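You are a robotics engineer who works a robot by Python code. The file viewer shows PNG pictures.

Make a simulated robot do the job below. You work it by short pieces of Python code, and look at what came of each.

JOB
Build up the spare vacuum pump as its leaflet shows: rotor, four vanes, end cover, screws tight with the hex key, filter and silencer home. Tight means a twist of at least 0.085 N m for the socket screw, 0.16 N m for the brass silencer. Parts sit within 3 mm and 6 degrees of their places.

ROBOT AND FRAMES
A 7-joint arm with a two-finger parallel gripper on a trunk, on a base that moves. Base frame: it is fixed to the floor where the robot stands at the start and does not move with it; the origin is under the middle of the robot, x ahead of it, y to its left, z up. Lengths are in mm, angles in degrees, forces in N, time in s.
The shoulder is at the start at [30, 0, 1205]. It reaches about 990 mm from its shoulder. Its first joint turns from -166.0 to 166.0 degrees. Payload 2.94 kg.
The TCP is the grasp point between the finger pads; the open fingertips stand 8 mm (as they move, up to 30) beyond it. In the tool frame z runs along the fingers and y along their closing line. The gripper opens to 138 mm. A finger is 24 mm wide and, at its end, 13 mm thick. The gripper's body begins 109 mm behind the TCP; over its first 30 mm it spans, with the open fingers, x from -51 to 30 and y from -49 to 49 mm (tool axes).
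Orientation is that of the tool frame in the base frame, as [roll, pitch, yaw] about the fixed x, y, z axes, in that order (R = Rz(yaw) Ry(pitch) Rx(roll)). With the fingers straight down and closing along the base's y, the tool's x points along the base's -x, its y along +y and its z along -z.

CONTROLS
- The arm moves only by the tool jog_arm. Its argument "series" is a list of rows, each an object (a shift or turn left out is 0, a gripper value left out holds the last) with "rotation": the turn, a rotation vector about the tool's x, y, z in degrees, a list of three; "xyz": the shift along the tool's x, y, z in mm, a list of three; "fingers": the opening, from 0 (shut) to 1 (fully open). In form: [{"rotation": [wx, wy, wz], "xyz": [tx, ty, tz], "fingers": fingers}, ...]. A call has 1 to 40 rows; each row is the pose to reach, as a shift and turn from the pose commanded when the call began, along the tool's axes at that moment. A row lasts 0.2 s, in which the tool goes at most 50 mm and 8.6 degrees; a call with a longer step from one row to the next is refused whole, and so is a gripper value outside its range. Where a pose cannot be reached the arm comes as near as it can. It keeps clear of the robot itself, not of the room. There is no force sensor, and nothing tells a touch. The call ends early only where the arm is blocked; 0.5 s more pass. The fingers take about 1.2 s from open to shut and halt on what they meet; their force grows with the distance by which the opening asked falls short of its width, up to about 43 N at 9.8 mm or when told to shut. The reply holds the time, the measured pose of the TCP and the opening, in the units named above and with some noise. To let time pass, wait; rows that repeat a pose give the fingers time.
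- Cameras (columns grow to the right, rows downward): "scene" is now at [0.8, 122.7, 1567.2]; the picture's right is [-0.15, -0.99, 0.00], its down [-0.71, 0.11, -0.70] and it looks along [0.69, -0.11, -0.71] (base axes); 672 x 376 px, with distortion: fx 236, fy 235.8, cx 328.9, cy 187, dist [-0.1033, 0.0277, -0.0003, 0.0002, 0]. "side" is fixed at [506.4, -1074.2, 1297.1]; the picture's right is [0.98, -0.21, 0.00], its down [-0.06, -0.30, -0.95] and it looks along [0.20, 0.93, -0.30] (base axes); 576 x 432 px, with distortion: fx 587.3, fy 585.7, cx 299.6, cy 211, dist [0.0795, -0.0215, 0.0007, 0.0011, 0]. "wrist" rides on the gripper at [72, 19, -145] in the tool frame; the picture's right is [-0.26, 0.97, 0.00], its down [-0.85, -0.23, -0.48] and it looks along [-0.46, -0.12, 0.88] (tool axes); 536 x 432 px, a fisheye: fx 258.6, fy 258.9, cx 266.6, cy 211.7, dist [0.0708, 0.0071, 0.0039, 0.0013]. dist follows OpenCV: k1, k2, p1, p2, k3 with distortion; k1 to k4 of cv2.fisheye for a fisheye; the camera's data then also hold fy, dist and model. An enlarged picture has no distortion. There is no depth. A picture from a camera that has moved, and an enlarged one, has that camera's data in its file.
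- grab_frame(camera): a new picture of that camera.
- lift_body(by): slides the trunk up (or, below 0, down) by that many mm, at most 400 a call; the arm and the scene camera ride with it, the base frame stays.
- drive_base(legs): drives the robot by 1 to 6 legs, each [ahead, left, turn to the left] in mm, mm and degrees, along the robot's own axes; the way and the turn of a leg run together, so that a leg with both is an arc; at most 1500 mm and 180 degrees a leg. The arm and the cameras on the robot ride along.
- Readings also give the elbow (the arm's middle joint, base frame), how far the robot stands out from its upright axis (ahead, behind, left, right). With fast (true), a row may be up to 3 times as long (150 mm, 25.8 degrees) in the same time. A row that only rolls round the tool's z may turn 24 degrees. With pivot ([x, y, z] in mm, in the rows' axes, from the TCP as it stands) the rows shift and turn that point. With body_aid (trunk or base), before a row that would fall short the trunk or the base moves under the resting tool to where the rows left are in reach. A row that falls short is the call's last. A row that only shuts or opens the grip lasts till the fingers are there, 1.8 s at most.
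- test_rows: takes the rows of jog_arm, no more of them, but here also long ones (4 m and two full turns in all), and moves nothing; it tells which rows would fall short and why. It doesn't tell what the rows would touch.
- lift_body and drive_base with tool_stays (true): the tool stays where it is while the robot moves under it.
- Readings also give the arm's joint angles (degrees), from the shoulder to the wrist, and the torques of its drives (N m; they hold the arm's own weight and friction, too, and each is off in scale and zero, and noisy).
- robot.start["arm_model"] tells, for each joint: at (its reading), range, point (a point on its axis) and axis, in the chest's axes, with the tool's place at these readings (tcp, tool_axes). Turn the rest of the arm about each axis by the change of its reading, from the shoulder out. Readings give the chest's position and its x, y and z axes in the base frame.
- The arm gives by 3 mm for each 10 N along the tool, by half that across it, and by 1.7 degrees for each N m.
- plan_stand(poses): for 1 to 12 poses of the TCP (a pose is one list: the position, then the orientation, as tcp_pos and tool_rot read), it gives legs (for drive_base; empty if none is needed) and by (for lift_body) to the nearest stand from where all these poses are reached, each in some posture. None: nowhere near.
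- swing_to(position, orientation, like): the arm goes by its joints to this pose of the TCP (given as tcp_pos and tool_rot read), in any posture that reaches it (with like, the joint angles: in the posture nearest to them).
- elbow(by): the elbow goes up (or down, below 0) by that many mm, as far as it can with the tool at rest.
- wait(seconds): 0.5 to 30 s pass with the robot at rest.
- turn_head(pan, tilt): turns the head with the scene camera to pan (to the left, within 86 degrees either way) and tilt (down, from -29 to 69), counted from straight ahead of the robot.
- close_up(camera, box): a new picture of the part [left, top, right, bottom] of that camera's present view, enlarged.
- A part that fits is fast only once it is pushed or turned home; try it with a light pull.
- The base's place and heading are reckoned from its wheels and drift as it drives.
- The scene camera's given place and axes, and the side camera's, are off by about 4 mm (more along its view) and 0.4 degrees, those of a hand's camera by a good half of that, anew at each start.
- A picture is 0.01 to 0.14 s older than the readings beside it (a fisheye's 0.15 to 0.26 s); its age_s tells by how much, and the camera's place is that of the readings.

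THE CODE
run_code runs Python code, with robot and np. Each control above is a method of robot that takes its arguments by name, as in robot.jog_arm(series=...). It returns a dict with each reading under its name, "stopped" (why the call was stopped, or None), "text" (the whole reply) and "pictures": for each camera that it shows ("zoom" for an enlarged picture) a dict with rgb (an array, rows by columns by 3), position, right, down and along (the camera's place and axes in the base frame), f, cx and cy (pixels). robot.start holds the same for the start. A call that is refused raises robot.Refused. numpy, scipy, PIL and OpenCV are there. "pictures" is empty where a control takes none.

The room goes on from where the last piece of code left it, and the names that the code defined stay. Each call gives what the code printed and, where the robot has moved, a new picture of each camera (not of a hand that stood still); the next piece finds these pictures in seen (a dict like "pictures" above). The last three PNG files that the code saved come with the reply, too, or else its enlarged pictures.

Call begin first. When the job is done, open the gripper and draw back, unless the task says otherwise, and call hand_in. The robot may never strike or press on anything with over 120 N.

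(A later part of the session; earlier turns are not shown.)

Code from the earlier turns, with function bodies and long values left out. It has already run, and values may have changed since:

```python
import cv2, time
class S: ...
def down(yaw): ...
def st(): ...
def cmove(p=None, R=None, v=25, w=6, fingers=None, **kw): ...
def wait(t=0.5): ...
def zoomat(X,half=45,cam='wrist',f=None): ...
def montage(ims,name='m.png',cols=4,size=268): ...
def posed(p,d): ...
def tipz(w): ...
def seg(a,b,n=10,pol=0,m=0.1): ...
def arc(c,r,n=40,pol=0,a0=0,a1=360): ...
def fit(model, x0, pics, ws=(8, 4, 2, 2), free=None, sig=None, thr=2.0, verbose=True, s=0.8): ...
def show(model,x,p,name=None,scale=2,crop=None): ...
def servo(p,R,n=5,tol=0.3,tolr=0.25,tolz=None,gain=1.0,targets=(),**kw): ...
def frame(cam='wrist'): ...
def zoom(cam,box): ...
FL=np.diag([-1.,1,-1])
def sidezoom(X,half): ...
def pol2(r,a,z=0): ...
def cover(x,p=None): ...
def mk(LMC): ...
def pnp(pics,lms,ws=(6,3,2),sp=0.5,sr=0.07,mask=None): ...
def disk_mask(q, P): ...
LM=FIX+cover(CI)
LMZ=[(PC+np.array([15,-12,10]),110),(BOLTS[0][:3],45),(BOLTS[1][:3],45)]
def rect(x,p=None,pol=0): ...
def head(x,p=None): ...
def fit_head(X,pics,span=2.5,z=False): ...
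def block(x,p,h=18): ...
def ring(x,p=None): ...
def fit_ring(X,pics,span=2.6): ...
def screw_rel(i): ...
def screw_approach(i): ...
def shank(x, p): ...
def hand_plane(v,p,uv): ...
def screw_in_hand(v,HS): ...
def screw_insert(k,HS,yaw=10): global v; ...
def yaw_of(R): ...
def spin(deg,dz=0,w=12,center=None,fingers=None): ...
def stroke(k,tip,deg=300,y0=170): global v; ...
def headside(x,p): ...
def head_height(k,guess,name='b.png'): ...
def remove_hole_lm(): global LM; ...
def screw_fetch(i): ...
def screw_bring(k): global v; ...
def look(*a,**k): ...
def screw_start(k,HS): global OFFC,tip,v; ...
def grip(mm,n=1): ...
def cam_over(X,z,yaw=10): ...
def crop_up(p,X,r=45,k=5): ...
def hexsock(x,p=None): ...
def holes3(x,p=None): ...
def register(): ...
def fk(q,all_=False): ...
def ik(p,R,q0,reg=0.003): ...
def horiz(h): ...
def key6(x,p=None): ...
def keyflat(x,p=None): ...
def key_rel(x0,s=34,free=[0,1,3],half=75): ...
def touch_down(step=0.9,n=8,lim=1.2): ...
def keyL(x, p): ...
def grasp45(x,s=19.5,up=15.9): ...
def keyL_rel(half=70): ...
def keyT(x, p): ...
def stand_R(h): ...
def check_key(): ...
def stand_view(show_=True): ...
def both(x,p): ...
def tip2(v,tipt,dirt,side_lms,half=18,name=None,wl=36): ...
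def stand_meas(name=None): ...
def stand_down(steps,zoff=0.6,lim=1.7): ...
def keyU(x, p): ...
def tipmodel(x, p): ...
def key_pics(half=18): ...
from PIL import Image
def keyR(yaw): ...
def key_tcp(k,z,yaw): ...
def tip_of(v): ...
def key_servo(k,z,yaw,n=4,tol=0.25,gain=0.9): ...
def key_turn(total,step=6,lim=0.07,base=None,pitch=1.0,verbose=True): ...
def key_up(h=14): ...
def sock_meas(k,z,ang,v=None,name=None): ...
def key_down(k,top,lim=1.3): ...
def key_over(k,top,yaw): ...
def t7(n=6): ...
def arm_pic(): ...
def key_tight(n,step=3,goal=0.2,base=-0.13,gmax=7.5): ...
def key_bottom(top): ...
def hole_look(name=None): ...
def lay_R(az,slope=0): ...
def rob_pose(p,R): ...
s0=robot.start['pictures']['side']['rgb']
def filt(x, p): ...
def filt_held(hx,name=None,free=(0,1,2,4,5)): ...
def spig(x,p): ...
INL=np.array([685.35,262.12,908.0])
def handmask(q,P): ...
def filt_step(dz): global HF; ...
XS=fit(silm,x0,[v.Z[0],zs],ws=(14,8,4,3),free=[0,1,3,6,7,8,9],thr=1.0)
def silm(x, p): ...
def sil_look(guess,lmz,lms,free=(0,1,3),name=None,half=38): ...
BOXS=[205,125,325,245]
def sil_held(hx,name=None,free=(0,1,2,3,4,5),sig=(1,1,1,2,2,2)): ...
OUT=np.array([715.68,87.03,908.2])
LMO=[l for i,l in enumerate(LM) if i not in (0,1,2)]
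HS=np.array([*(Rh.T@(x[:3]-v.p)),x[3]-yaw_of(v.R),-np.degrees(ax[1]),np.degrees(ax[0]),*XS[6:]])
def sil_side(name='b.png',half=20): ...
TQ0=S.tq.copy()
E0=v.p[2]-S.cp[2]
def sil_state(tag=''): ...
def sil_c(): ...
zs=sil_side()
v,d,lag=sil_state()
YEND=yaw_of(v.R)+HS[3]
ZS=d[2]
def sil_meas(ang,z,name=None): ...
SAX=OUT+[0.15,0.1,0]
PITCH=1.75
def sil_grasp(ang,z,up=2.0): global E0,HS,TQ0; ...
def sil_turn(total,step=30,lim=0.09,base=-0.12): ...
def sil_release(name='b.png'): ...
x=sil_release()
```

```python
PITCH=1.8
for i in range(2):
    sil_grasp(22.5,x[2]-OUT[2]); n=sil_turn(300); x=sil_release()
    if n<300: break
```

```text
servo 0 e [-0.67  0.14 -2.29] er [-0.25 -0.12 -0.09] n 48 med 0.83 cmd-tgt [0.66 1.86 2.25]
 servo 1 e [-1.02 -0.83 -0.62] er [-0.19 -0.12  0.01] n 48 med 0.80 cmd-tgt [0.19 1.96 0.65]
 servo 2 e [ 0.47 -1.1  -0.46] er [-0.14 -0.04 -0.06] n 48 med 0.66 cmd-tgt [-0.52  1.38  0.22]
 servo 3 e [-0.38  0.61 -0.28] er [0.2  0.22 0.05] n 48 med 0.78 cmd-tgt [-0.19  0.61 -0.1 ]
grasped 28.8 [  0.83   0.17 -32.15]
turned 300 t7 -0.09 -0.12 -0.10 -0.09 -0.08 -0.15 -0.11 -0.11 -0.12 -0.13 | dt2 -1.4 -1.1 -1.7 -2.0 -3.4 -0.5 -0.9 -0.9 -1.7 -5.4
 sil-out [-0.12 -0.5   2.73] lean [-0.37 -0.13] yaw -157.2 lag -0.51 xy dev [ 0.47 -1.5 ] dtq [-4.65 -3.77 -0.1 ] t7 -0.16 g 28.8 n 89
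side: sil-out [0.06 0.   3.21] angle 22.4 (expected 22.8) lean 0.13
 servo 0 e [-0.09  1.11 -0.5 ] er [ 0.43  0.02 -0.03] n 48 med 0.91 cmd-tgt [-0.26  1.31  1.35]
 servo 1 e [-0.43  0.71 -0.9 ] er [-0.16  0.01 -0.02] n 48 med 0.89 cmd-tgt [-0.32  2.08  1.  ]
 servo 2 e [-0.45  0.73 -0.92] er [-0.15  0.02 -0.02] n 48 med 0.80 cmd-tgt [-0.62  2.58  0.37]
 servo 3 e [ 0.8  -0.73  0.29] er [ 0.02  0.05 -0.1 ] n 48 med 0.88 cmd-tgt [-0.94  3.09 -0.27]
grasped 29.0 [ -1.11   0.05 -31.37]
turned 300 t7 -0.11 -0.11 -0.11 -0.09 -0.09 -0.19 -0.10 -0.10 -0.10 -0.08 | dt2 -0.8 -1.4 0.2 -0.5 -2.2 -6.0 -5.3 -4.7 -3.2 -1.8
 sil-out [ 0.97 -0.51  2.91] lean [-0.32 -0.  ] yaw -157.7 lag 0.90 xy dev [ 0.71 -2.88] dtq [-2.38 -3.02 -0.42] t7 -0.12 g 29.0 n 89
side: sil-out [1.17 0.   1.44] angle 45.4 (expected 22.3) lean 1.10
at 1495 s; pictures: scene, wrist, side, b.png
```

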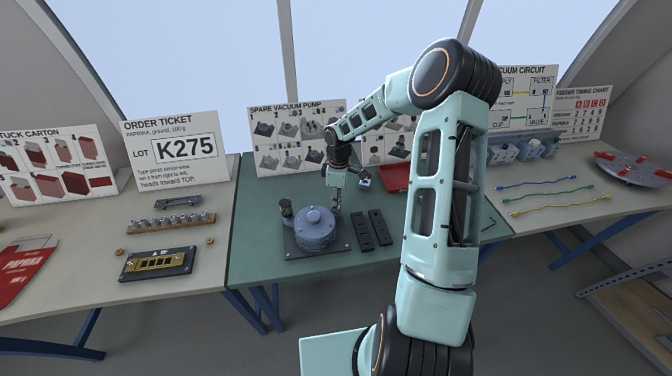

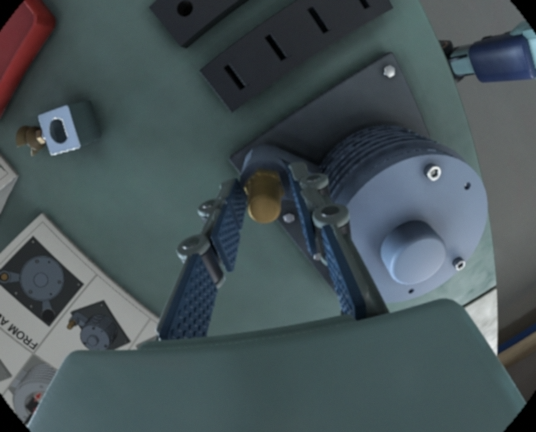

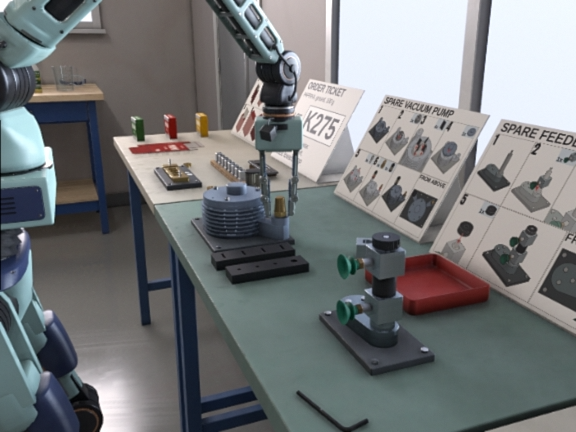

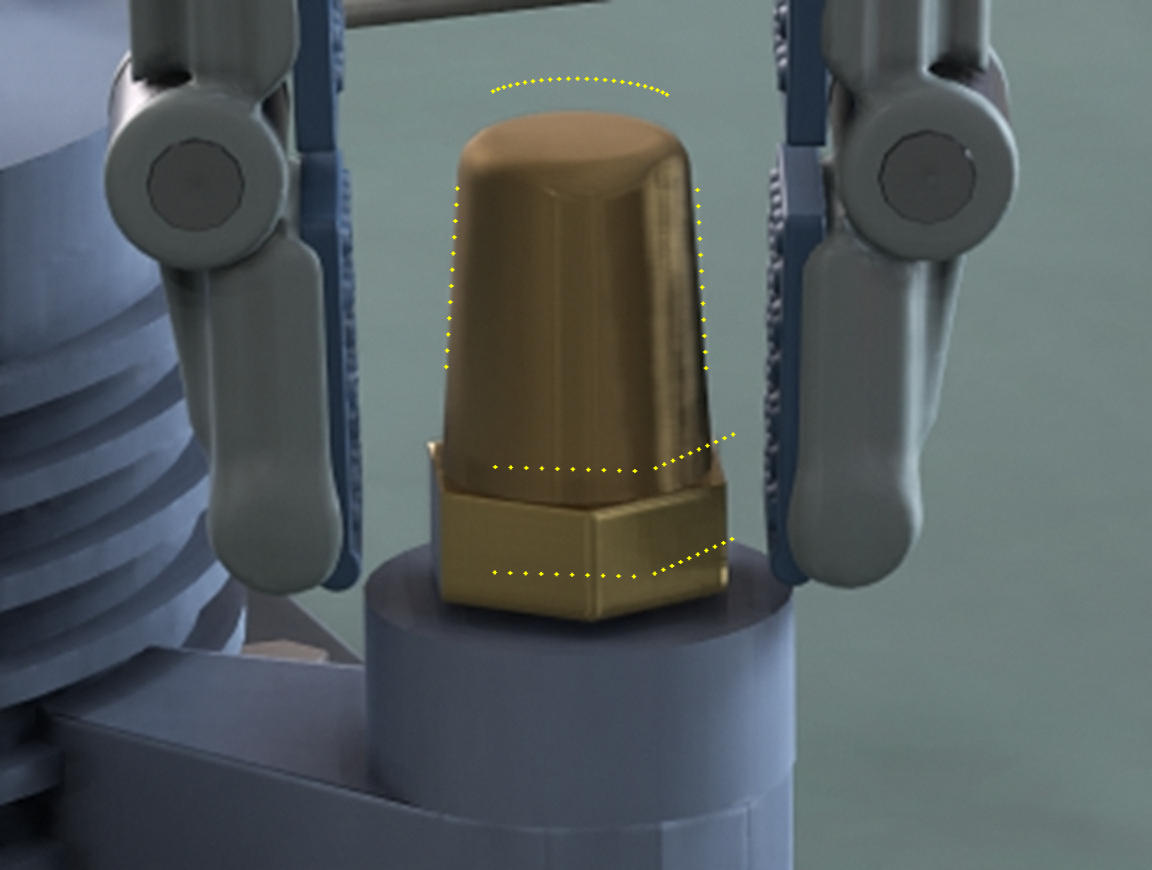

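```python
def sil_side(name='b.png',half=20): return sidezoom(OUT+[0,0,14],half)
def sil_meas(ang,z,name=None):
    zs=sil_side(half=24); d,n,med=pnp([zs],[arc(OUT,19.2,24,0,200,330),seg(OUT+pol2(19.2,-11,-2),OUT+pol2(19.2,-11,-14),8),seg(OUT+pol2(19.2,169,-2),OUT+pol2(19.2,169,-14),8)],ws=(1,1),sp=0.5,sr=0.01,mask=lambda q,P:np.ones(len(P),bool)); zs=posed(zs,d)
    g=np.array([*(OUT+[0,0,z]),ang,0,0,*XS[6:]]); silm.g=g; silm.vis=70
    x=fit(silm,g,[zs],ws=(10,6,3),free=[0,2,3,5],thr=1.0,verbose=False)
    if name: show(lambda x,p:silm(x,p)+[LM[1]],x,zs,name)
    print('side: sil-out',x[:3]-OUT,'angle %.1f (expected %.1f)'%(x[3]%60,ang%60),'lean %.2f'%x[5],'cam shift',d[:3]); return x
x=sil_meas(22.5,1.75,'a.png')
sil_grasp(22.5,1.75,up=2.3); n=sil_turn(300,step=15,lim=0.1)
v,d,lag=sil_state(); zs=sil_side(half=24); Image.fromarray(zs['rgb']).save('b.png')
```

```text
side: sil-out [-0.02  0.    1.13] angle 23.9 (expected 22.5) lean 0.09 cam shift [-0.11 -0.16 -0.47]
 servo 0 e [ 0.56  0.24 -0.36] er [ 0.36  0.16 -0.08] n 48 med 0.77 cmd-tgt [-1.12  1.89  0.88]
 servo 1 e [ 0.66 -0.   -0.25] er [-0.2   0.13 -0.22] n 48 med 0.70 cmd-tgt [-0.73  2.06  0.63]
 servo 2 e [ 0.22  0.26 -0.13] er [-0.07 -0.11  0.12] n 48 med 0.91 cmd-tgt [-0.26  2.06  0.46]
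grasped 28.8 [  0.     0.03 -32.39]
turned 300 t7 -0.11 -0.10 -0.15 -0.12 -0.10 -0.10 -0.08 -0.09 -0.11 -0.09 -0.11 -0.09 -0.10 -0.09 -0.09 -0.09 -0.10 -0.09 -0.03 0.10 | dt2 0.9 1.6 -0.3 -1.5 -3.2 -4.9 -5.2 -3.2 -4.0 -3.8 -3.3 -1.5 -1.3 -2.6 -1.6 -4.7 -3.8 -3.0 -3.6 -2.2
 sil-out [ 0.48 -0.34  0.65] lean [-0.16 -0.01] yaw -157.0 lag 0.40 xy dev [ 0.52 -2.51] dtq [-2.19 -2.63 -0.12] t7 0.09 g 28.8 n 89
at 1518 s; pictures: scene, wrist, side, a.png, b.png
```

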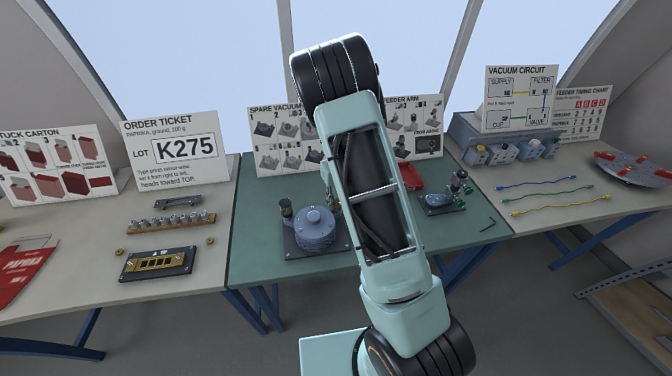

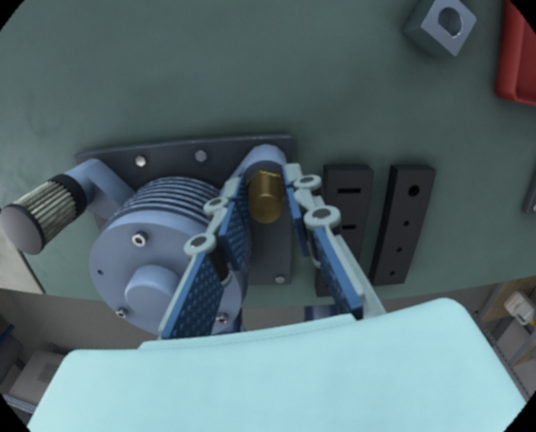

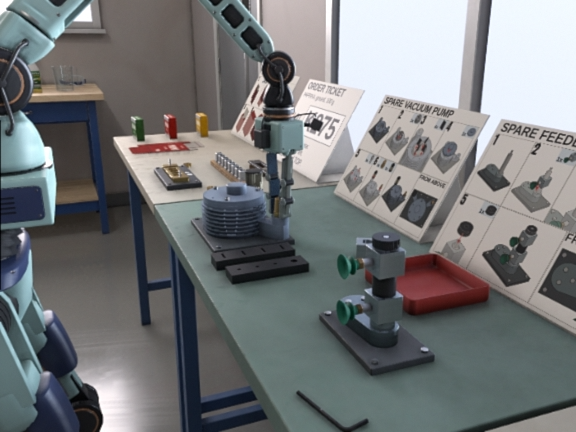

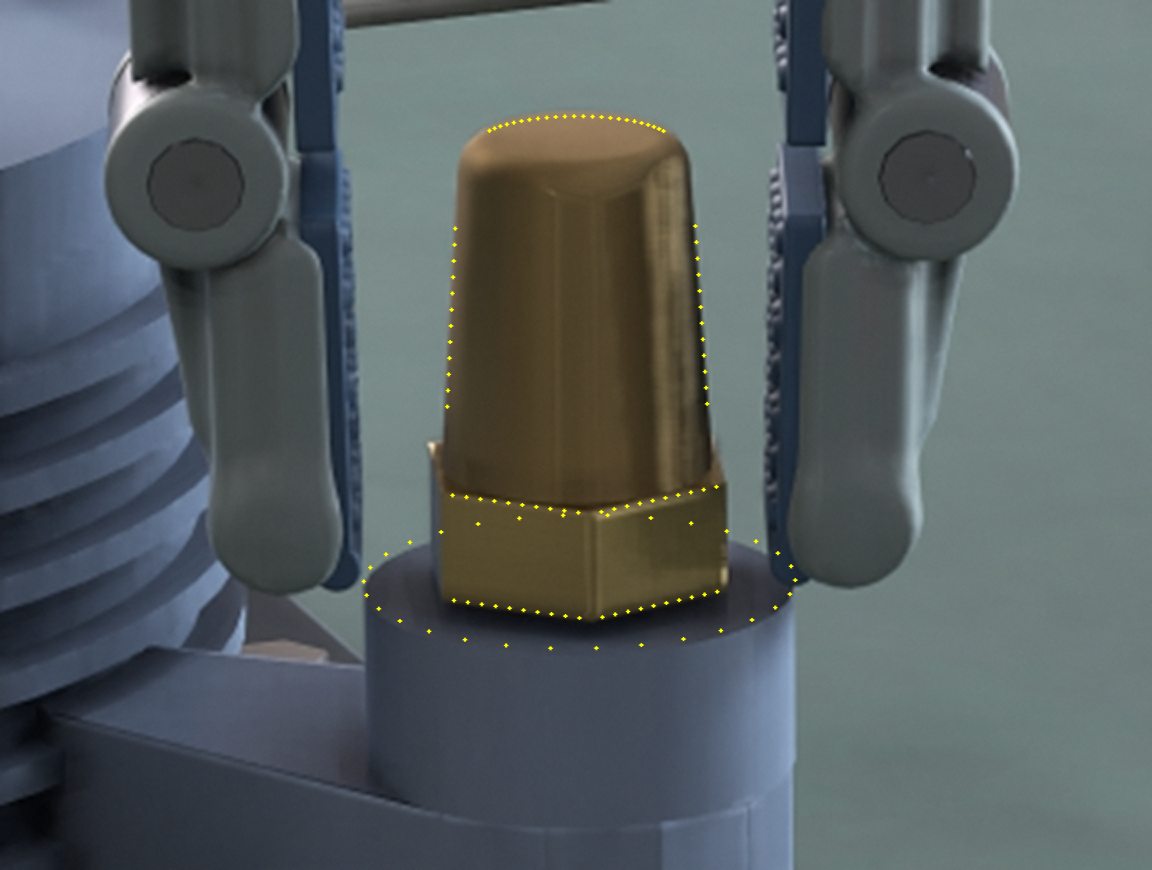

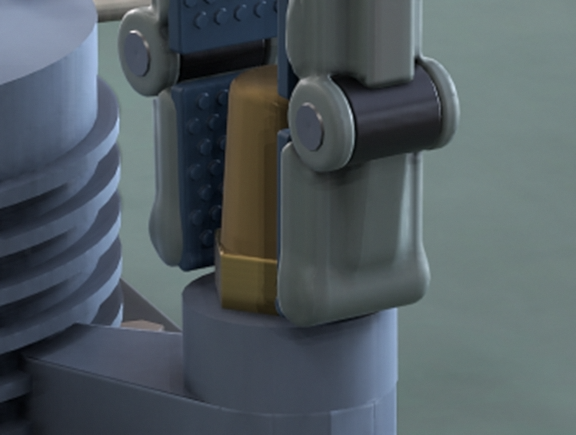

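```python
print(S.q); ims=[zoom('wrist',BOXS)['rgb']]
for i in range(3):
    if not spin(-5,dz=-0.025,w=5,center=sil_c()): break
    a=S.tq[6]+0.125; t=t7(2)+0.125; print('yaw %.1f'%yaw_of(S.cR),'first %.2f'%a,t,'g',S.g,'q7',S.q[6]); ims.append(zoom('wrist',BOXS)['rgb'])
    if a>0.33: break
montage(ims,'a.png',cols=2,size=536)
```

```text
[-19.6  41.2 -23.8 102.3  23.7  41.4 148.5]
yaw -162.7 first 0.20 [0.2  0.17] g 28.8 q7 153.0
yaw -167.7 first 0.40 [0.42 0.4 ] g 28.8 q7 156.7
at 1521 s; pictures: scene, wrist, side, a.png
```

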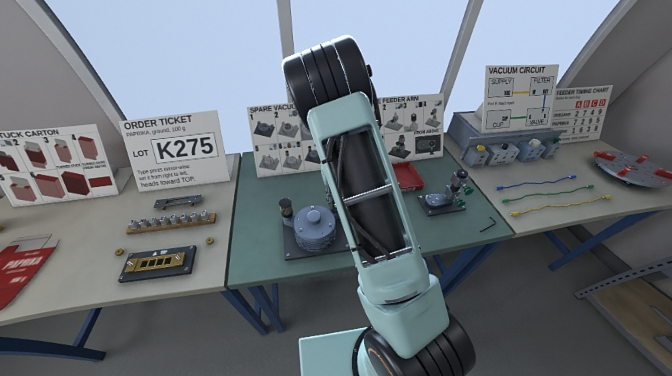

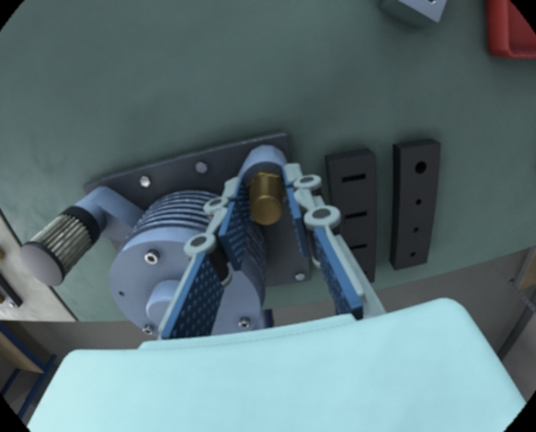

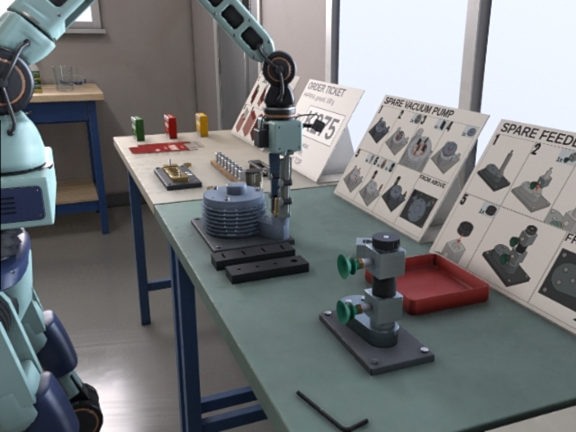

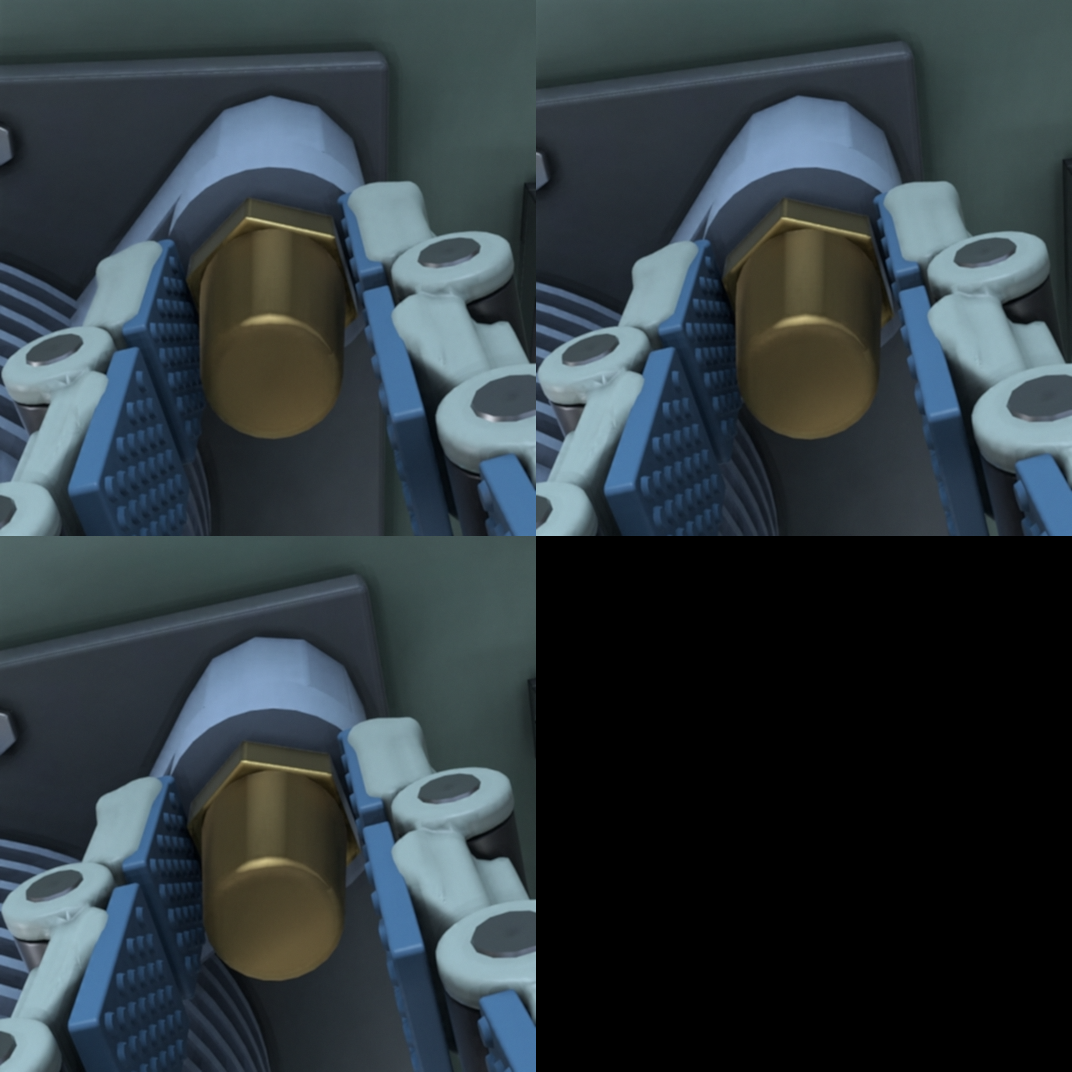

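```python
grip(36); wait(0.5); print('t7',t7(2))
cmove(S.cp+[0,0,6],v=3); cmove(S.cp+[0,0,55],v=10)
spin((10-yaw_of(S.cR))%360,w=8); st()
x=sil_meas(17.5,0.1,'a.png')
zs=sidezoom(np.array([668,140,925]),62); Image.fromarray(cv2.resize(zs['rgb'],None,fx=2,fy=2,interpolation=cv2.INTER_CUBIC)).save('b.png')
```

```text
t7 [-0.13 -0.13]
p [ 715.48   89.44 1002.  ] tilt/yaw [ 0.03 -0.3   9.97] g 35.7 q [  7.8  32.9  12.1 101.1  -9.   46.8   7.1] | p-cmd [-0.08  0.23 -0.12] rot-cmd [ 0.06 -0.26 -0.03] stopped None
side: sil-out [0.01 0.   0.26] angle 24.4 (expected 17.5) lean 0.25 cam shift [-0.07 -0.04 -0.08]
at 1532 s; pictures: scene, wrist, side, a.png, b.png
```

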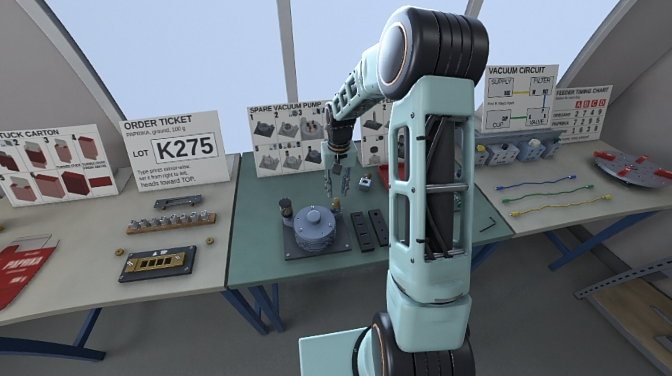

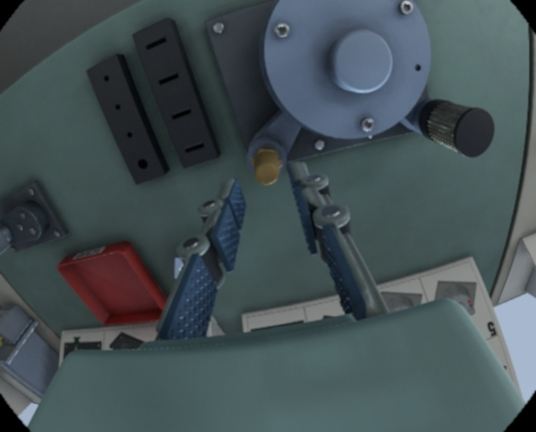

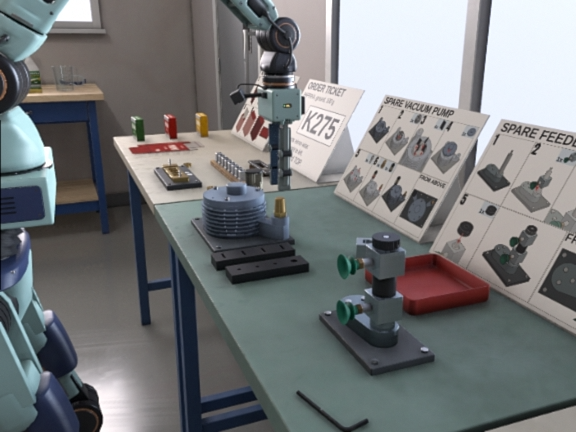

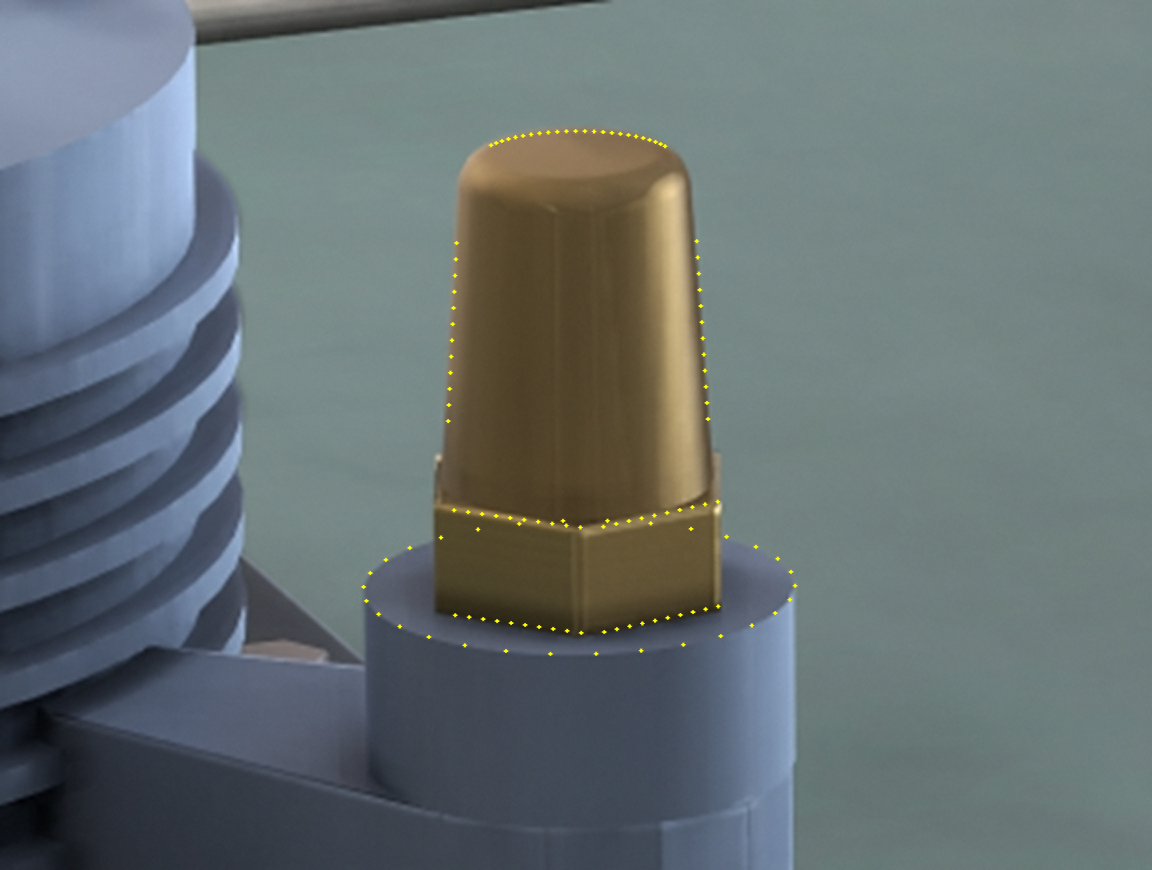

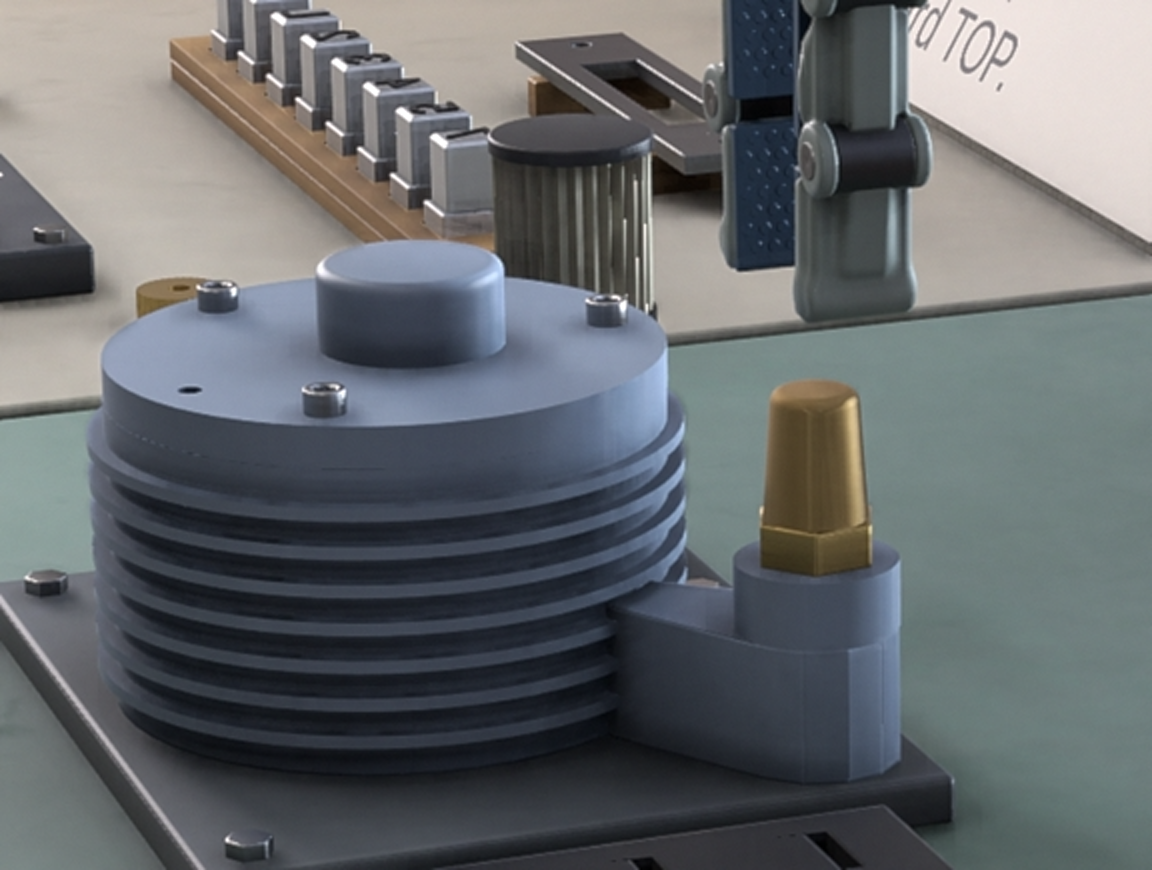

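```python
cmove(S.cp+[8,0,20],v=10)
silm.vis=100
v,x=sil_look(np.array([*(OUT+[0,0,0.1]),18,0,0,*XS[6:]]),LMZ,LMO,name='a.png',half=30); print('silencer',x[:3]-OUT,'angle',x[3])
cmove([660,165,1075],v=15)
for k in (0,1,2): x=sock_meas(k,949.2,18)
sc=zoomat(INL+[0,0,20],24,'scene'); Image.fromarray(cv2.resize(sc['rgb'],None,fx=2,fy=2,interpolation=cv2.INTER_CUBIC)).save('b.png')
zs=sidezoom(INL+[0,0,45],22); g=np.array([*INL,0,0,0,20.7,60.7])
top=lambda x,p: filt(x,p)[:2]
xf_=fit(top,g,[zs],ws=(10,6,3),free=[0,2],thr=1.0); print('filter base by side camera',xf_[:3]-INL); show(top,xf_,zs,'c.png')
```

```text
silencer [0.41 0.33 0.1 ] angle 19.11276788005636
fit [680.27 171.14 948.8   21.83   2.98] n 31 / 36 med 1.57
fit [590.32 204.   948.8   19.42   2.98] n 36 / 36 med 0.33
fit [606.95 109.55 948.8   16.84   2.98] n 33 / 36 med 0.28
fit [684.88 262.12 908.02   0.     0.     0.    20.7   60.7 ] n 48 / 60 med 0.68
filter base by side camera [-0.47  0.    0.02]
at 1537 s; pictures: scene, wrist, side, a.png, b.png, c.png
```

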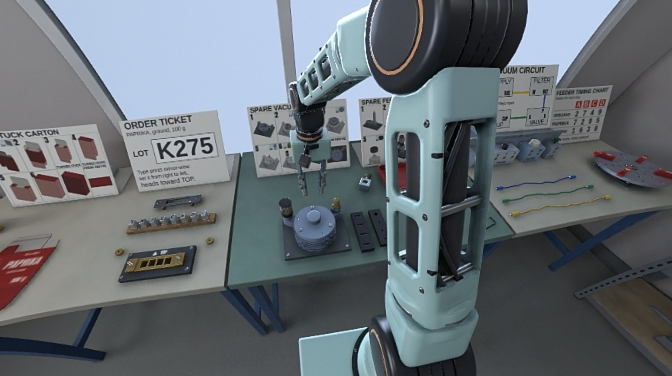

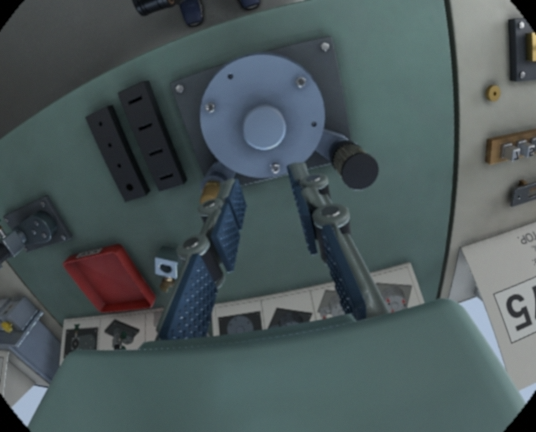

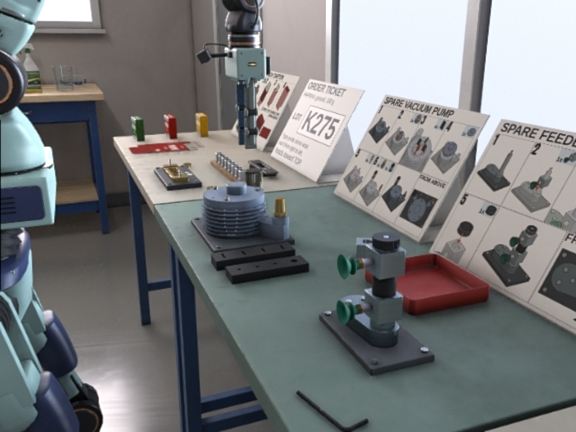

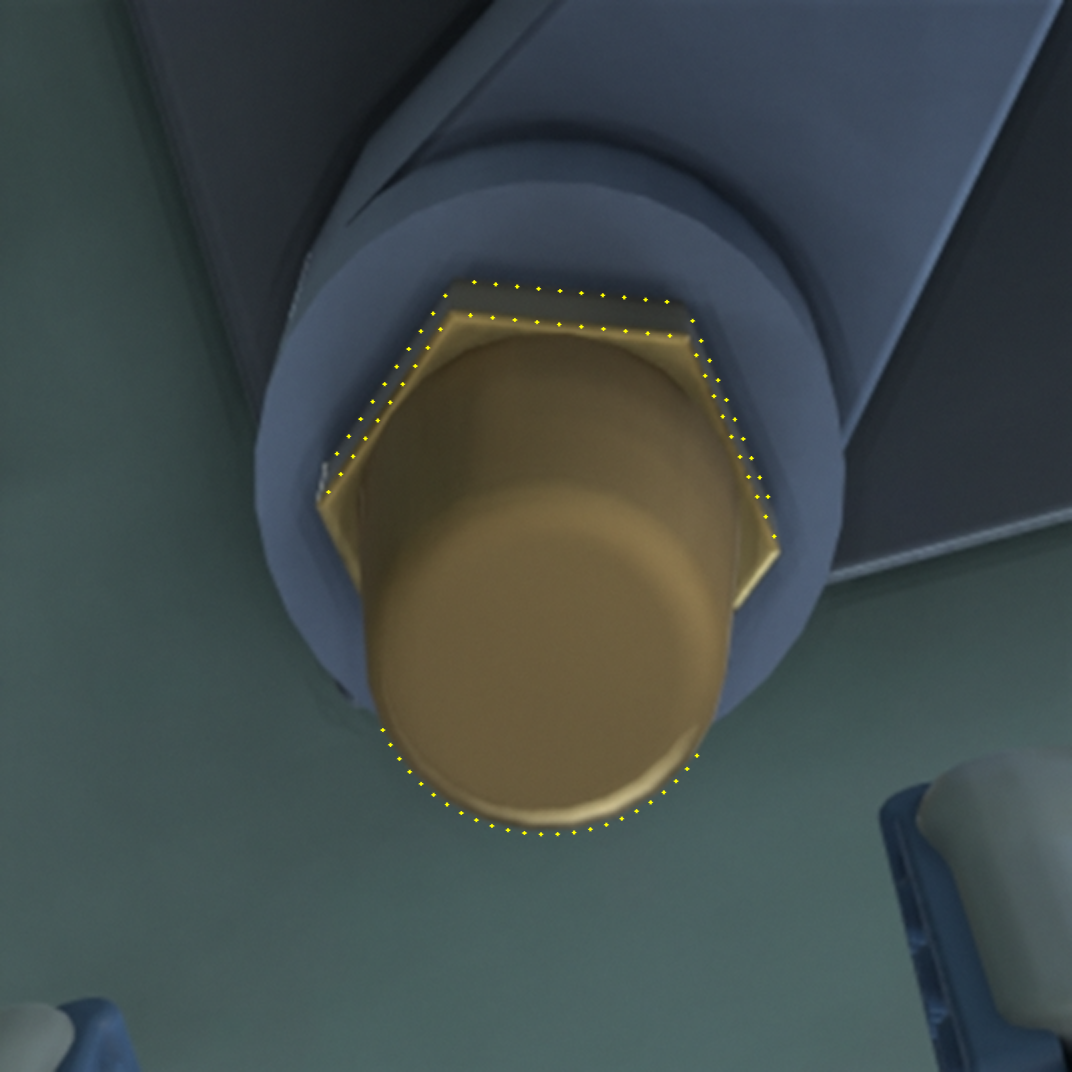

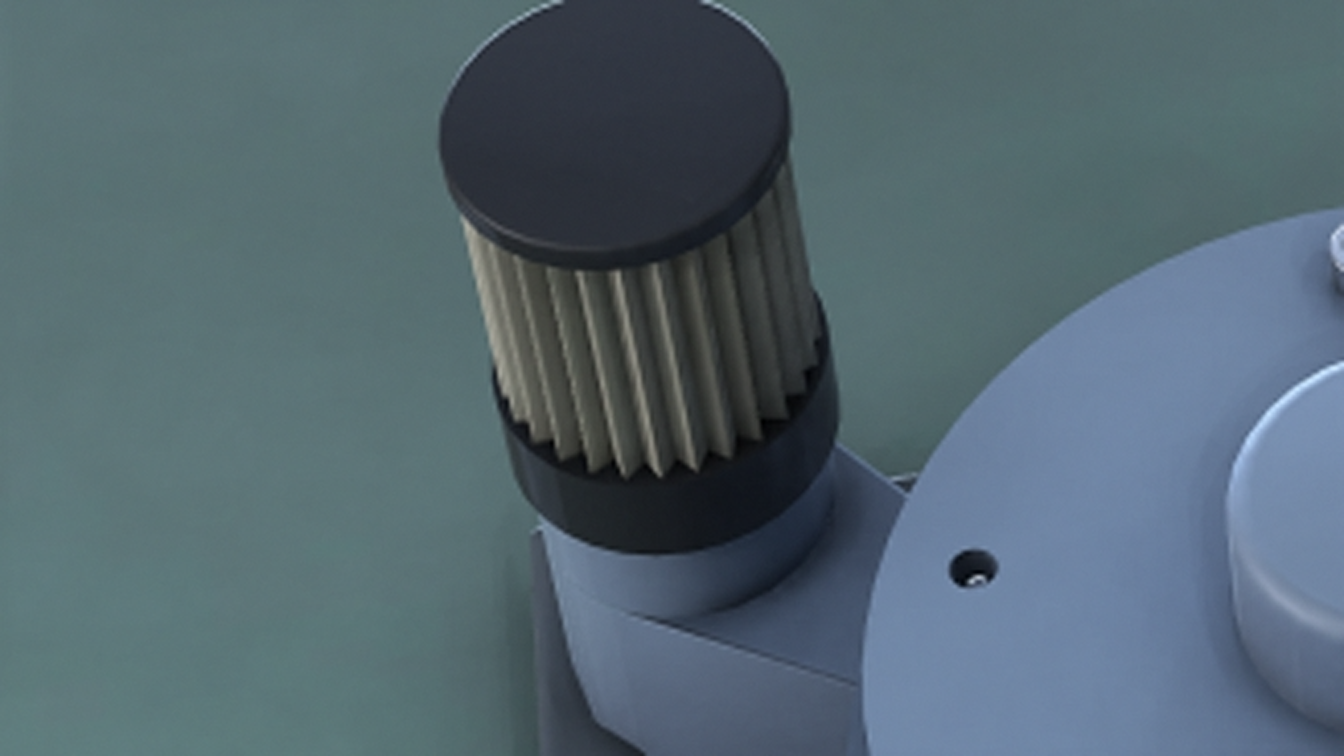

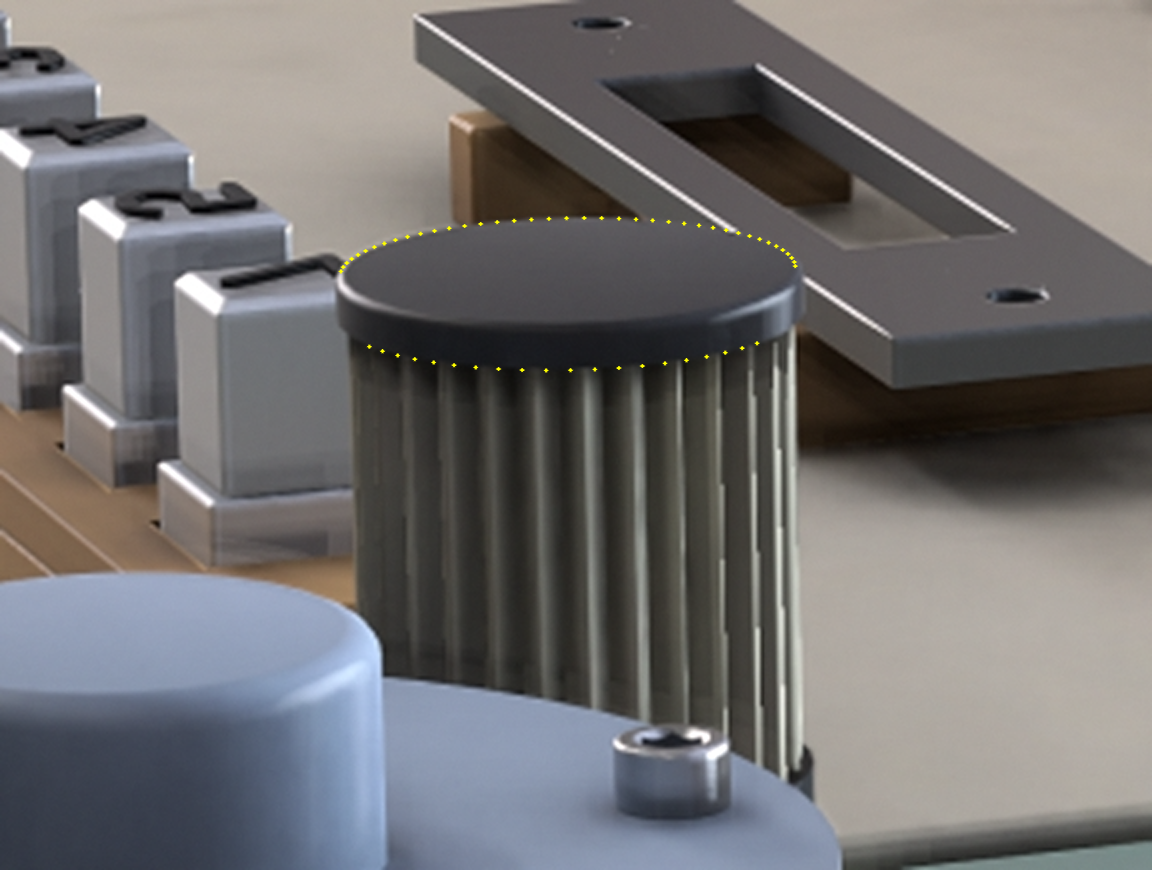

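```python
cmove([OUT[0],OUT[1]+1.5,1040],down(79.1),v=15); cmove([OUT[0],OUT[1]+1.5,985],v=12)
gs=np.array([*(OUT+[0,0,0.1]),19,0,0,*XS[6:]]); silm.vis=70
p=SAX+[0,0,0.1+2.4+tipz(29)]; R=down(79.1)
v=look(lms=LMO); cmove(S.cp+(p+[0,0,14]-v.p),v=8); v=look(lms=LMO); cmove(S.cp+(p+[0,0,1]-v.p)*[0.7,0.7,1],v=4)
v=servo(p,R,n=3,tol=0.5,tolz=0.7,tolr=0.5,gain=0.7,lms=LMO)
v,x=sil_look(gs,LMZ,LMO); print('angle before',x[3])
b=t7(4).mean(); print('base',b)
grip(32.5); grip(12); wait(0.5); v=look(lms=LMO,quiet=True); HS=np.array([*((v.R@FL).T@(SAX-v.p)),0,0,0,*XS[6:]])
v,x=sil_look(gs,LMZ,LMO); print('gripped',S.g,'angle',x[3],'hand',yaw_of(v.R),'t',S.tq[6]-b)
for i in range(8):
    spin(-1.5,center=sil_c()); a=S.tq[6]-b
    v,x=sil_look(gs,LMZ,LMO); print('hand %.1f'%yaw_of(v.R),'silencer %.2f'%x[3],'torque %.2f %.2f'%(a,S.tq[6]-b))
    if min(a,S.tq[6]-b)>0.3: break
grip(36); wait(0.5); v,x=sil_look(gs,LMZ,LMO,name='a.png'); print('angle after',x[3])
```

```text
look n 153 med 0.68 d [ 0.9  -1.24  0.86 -0.05 -0.09  0.17] true tcp [716.47  86.54 984.07] true-cmd [ 0.79 -1.99 -0.93] [-0.16  0.17 -0.06]
look n 151 med 0.59 d [ 0.76 -0.66  0.4  -0.04 -0.06  0.14] true tcp [715.13  85.82 953.99] true-cmd [ 0.08 -3.3  -1.6 ] [-0.14  0.21 -0.06]
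 servo 0 e [ 0.63 -0.31 -0.87] er [ 0.13 -0.2   0.04] n 151 med 0.56 cmd-tgt [-0.29  2.91  2.6 ]
 servo 1 e [-0.39 -0.36  0.22] er [ 0.12 -0.22  0.03] n 151 med 0.59 cmd-tgt [0.15 2.69 1.99]
 servo 2 e [-0.36 -1.24 -1.03] er [-0.36  0.29  0.04] n 149 med 0.63 cmd-tgt [-0.12  2.44  2.14]
 servo 3 e [ 0.79  0.6  -0.17] er [-0.05  0.02 -0.24] n 149 med 0.71 cmd-tgt [-0.37  1.57  1.42]
angle before 19.051294244922595
base -0.13
gripped 28.8 angle 19.135513107255367 hand 79.35311592230376 t 0.0
hand 78.6 silencer 18.95 torque 0.30 0.33
angle after 19.073548532767035
at 1557 s; pictures: scene, wrist, side, a.png
```

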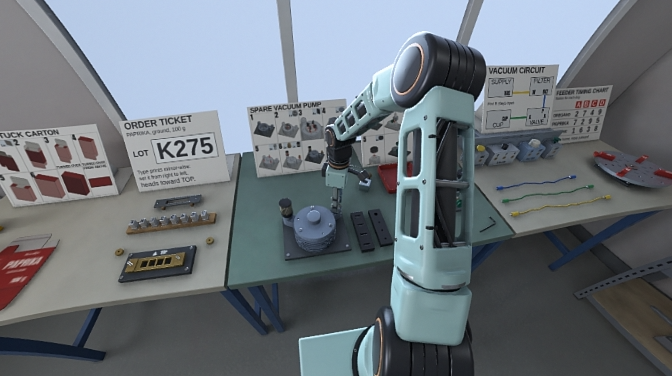

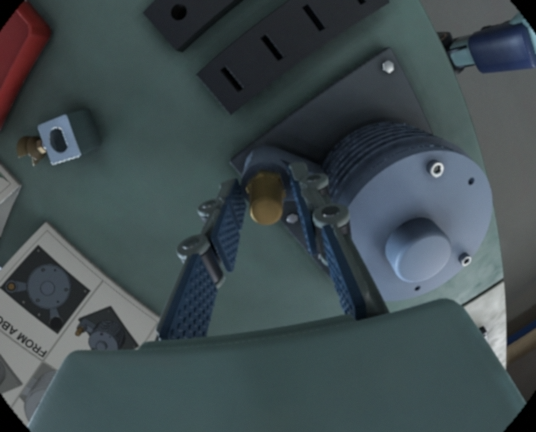

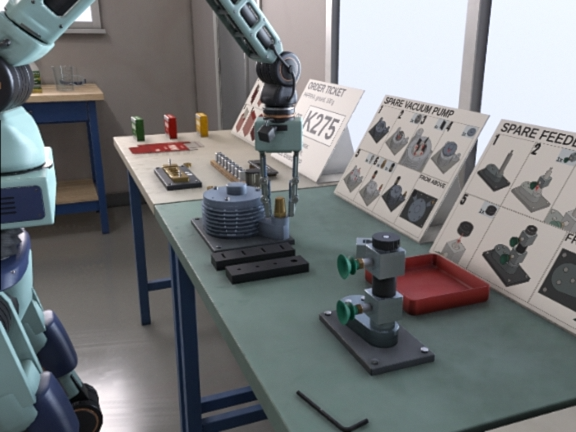

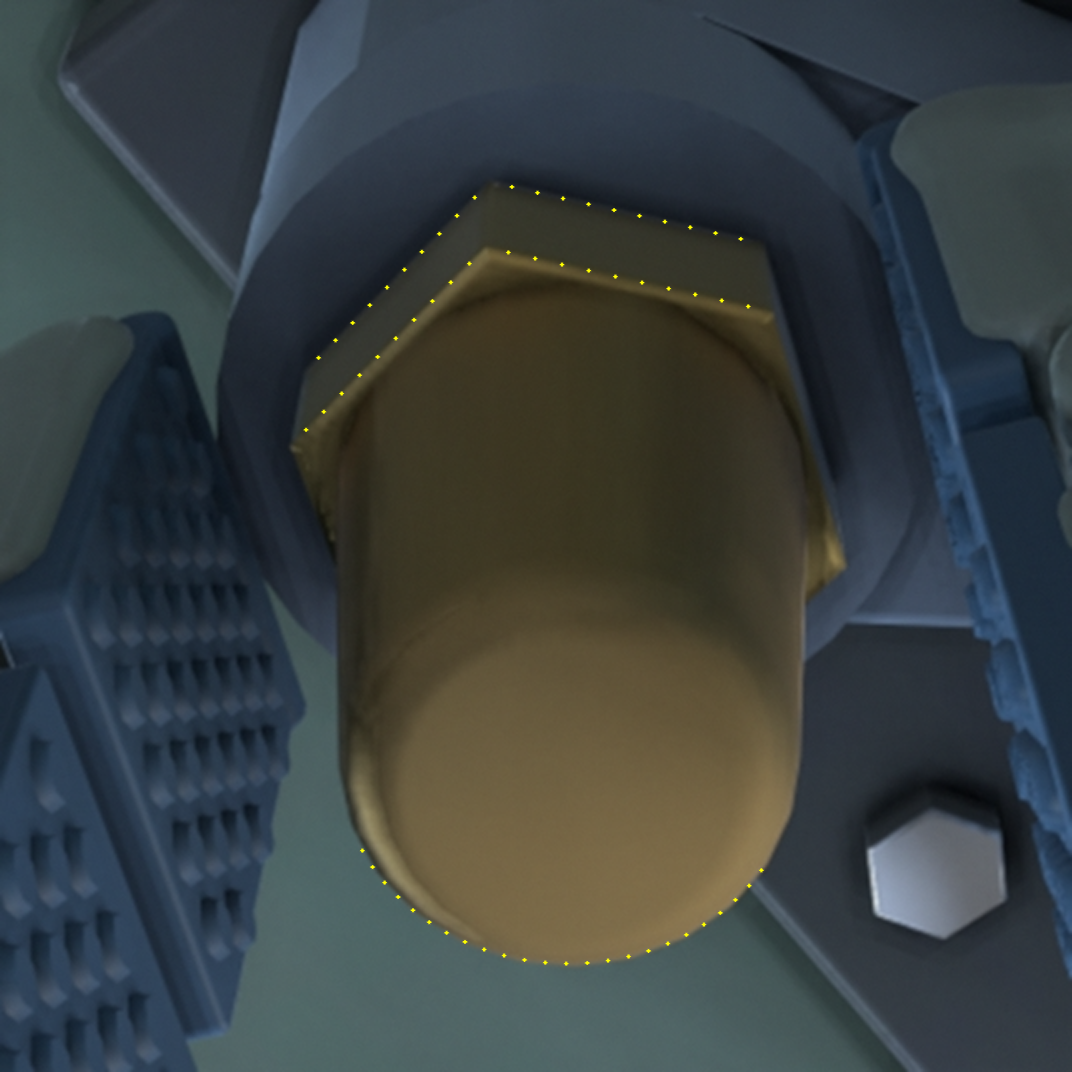

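```python
cmove(S.cp+[0,0,6],v=3); cmove(S.cp+[0,0,80],v=10); cmove([690,60,1130],down(10),v=20,w=7)
cmove([540,20,1200],v=20); grip(138); wait(1); st()
f=frame('side'); a=f['rgb']; d=np.abs(cv2.GaussianBlur(a,(3,3),0).astype(int)-cv2.GaussianBlur(s0,(3,3),0).astype(int)).max(2)
Image.fromarray(np.vstack([np.hstack([s0,a]),np.hstack([np.dstack([np.clip(d*4,0,255).astype(np.uint8)]*3),cv2.resize(zoom('side',[180,160,330,272])['rgb'],(576,432))])])).save('a.png')
sc0=robot.start['pictures']['scene']['rgb']; sc=frame('scene')['rgb']
Image.fromarray(cv2.resize(np.vstack([sc0,sc]),None,fx=1.6,fy=1.6,interpolation=cv2.INTER_CUBIC)).save('b.png')
```

```text
p [ 540.41   19.85 1200.5 ] tilt/yaw [ 0.38  0.23 10.07] g 137.6 q [-25.5 -10.1 -27.6 119.9  -4.7  69.4  -1.5] | p-cmd [ 0.41 -0.15  0.5 ] rot-cmd [0.36 0.27 0.07] stopped None
at 1568 s; pictures: scene, wrist, side, a.png, b.png
```

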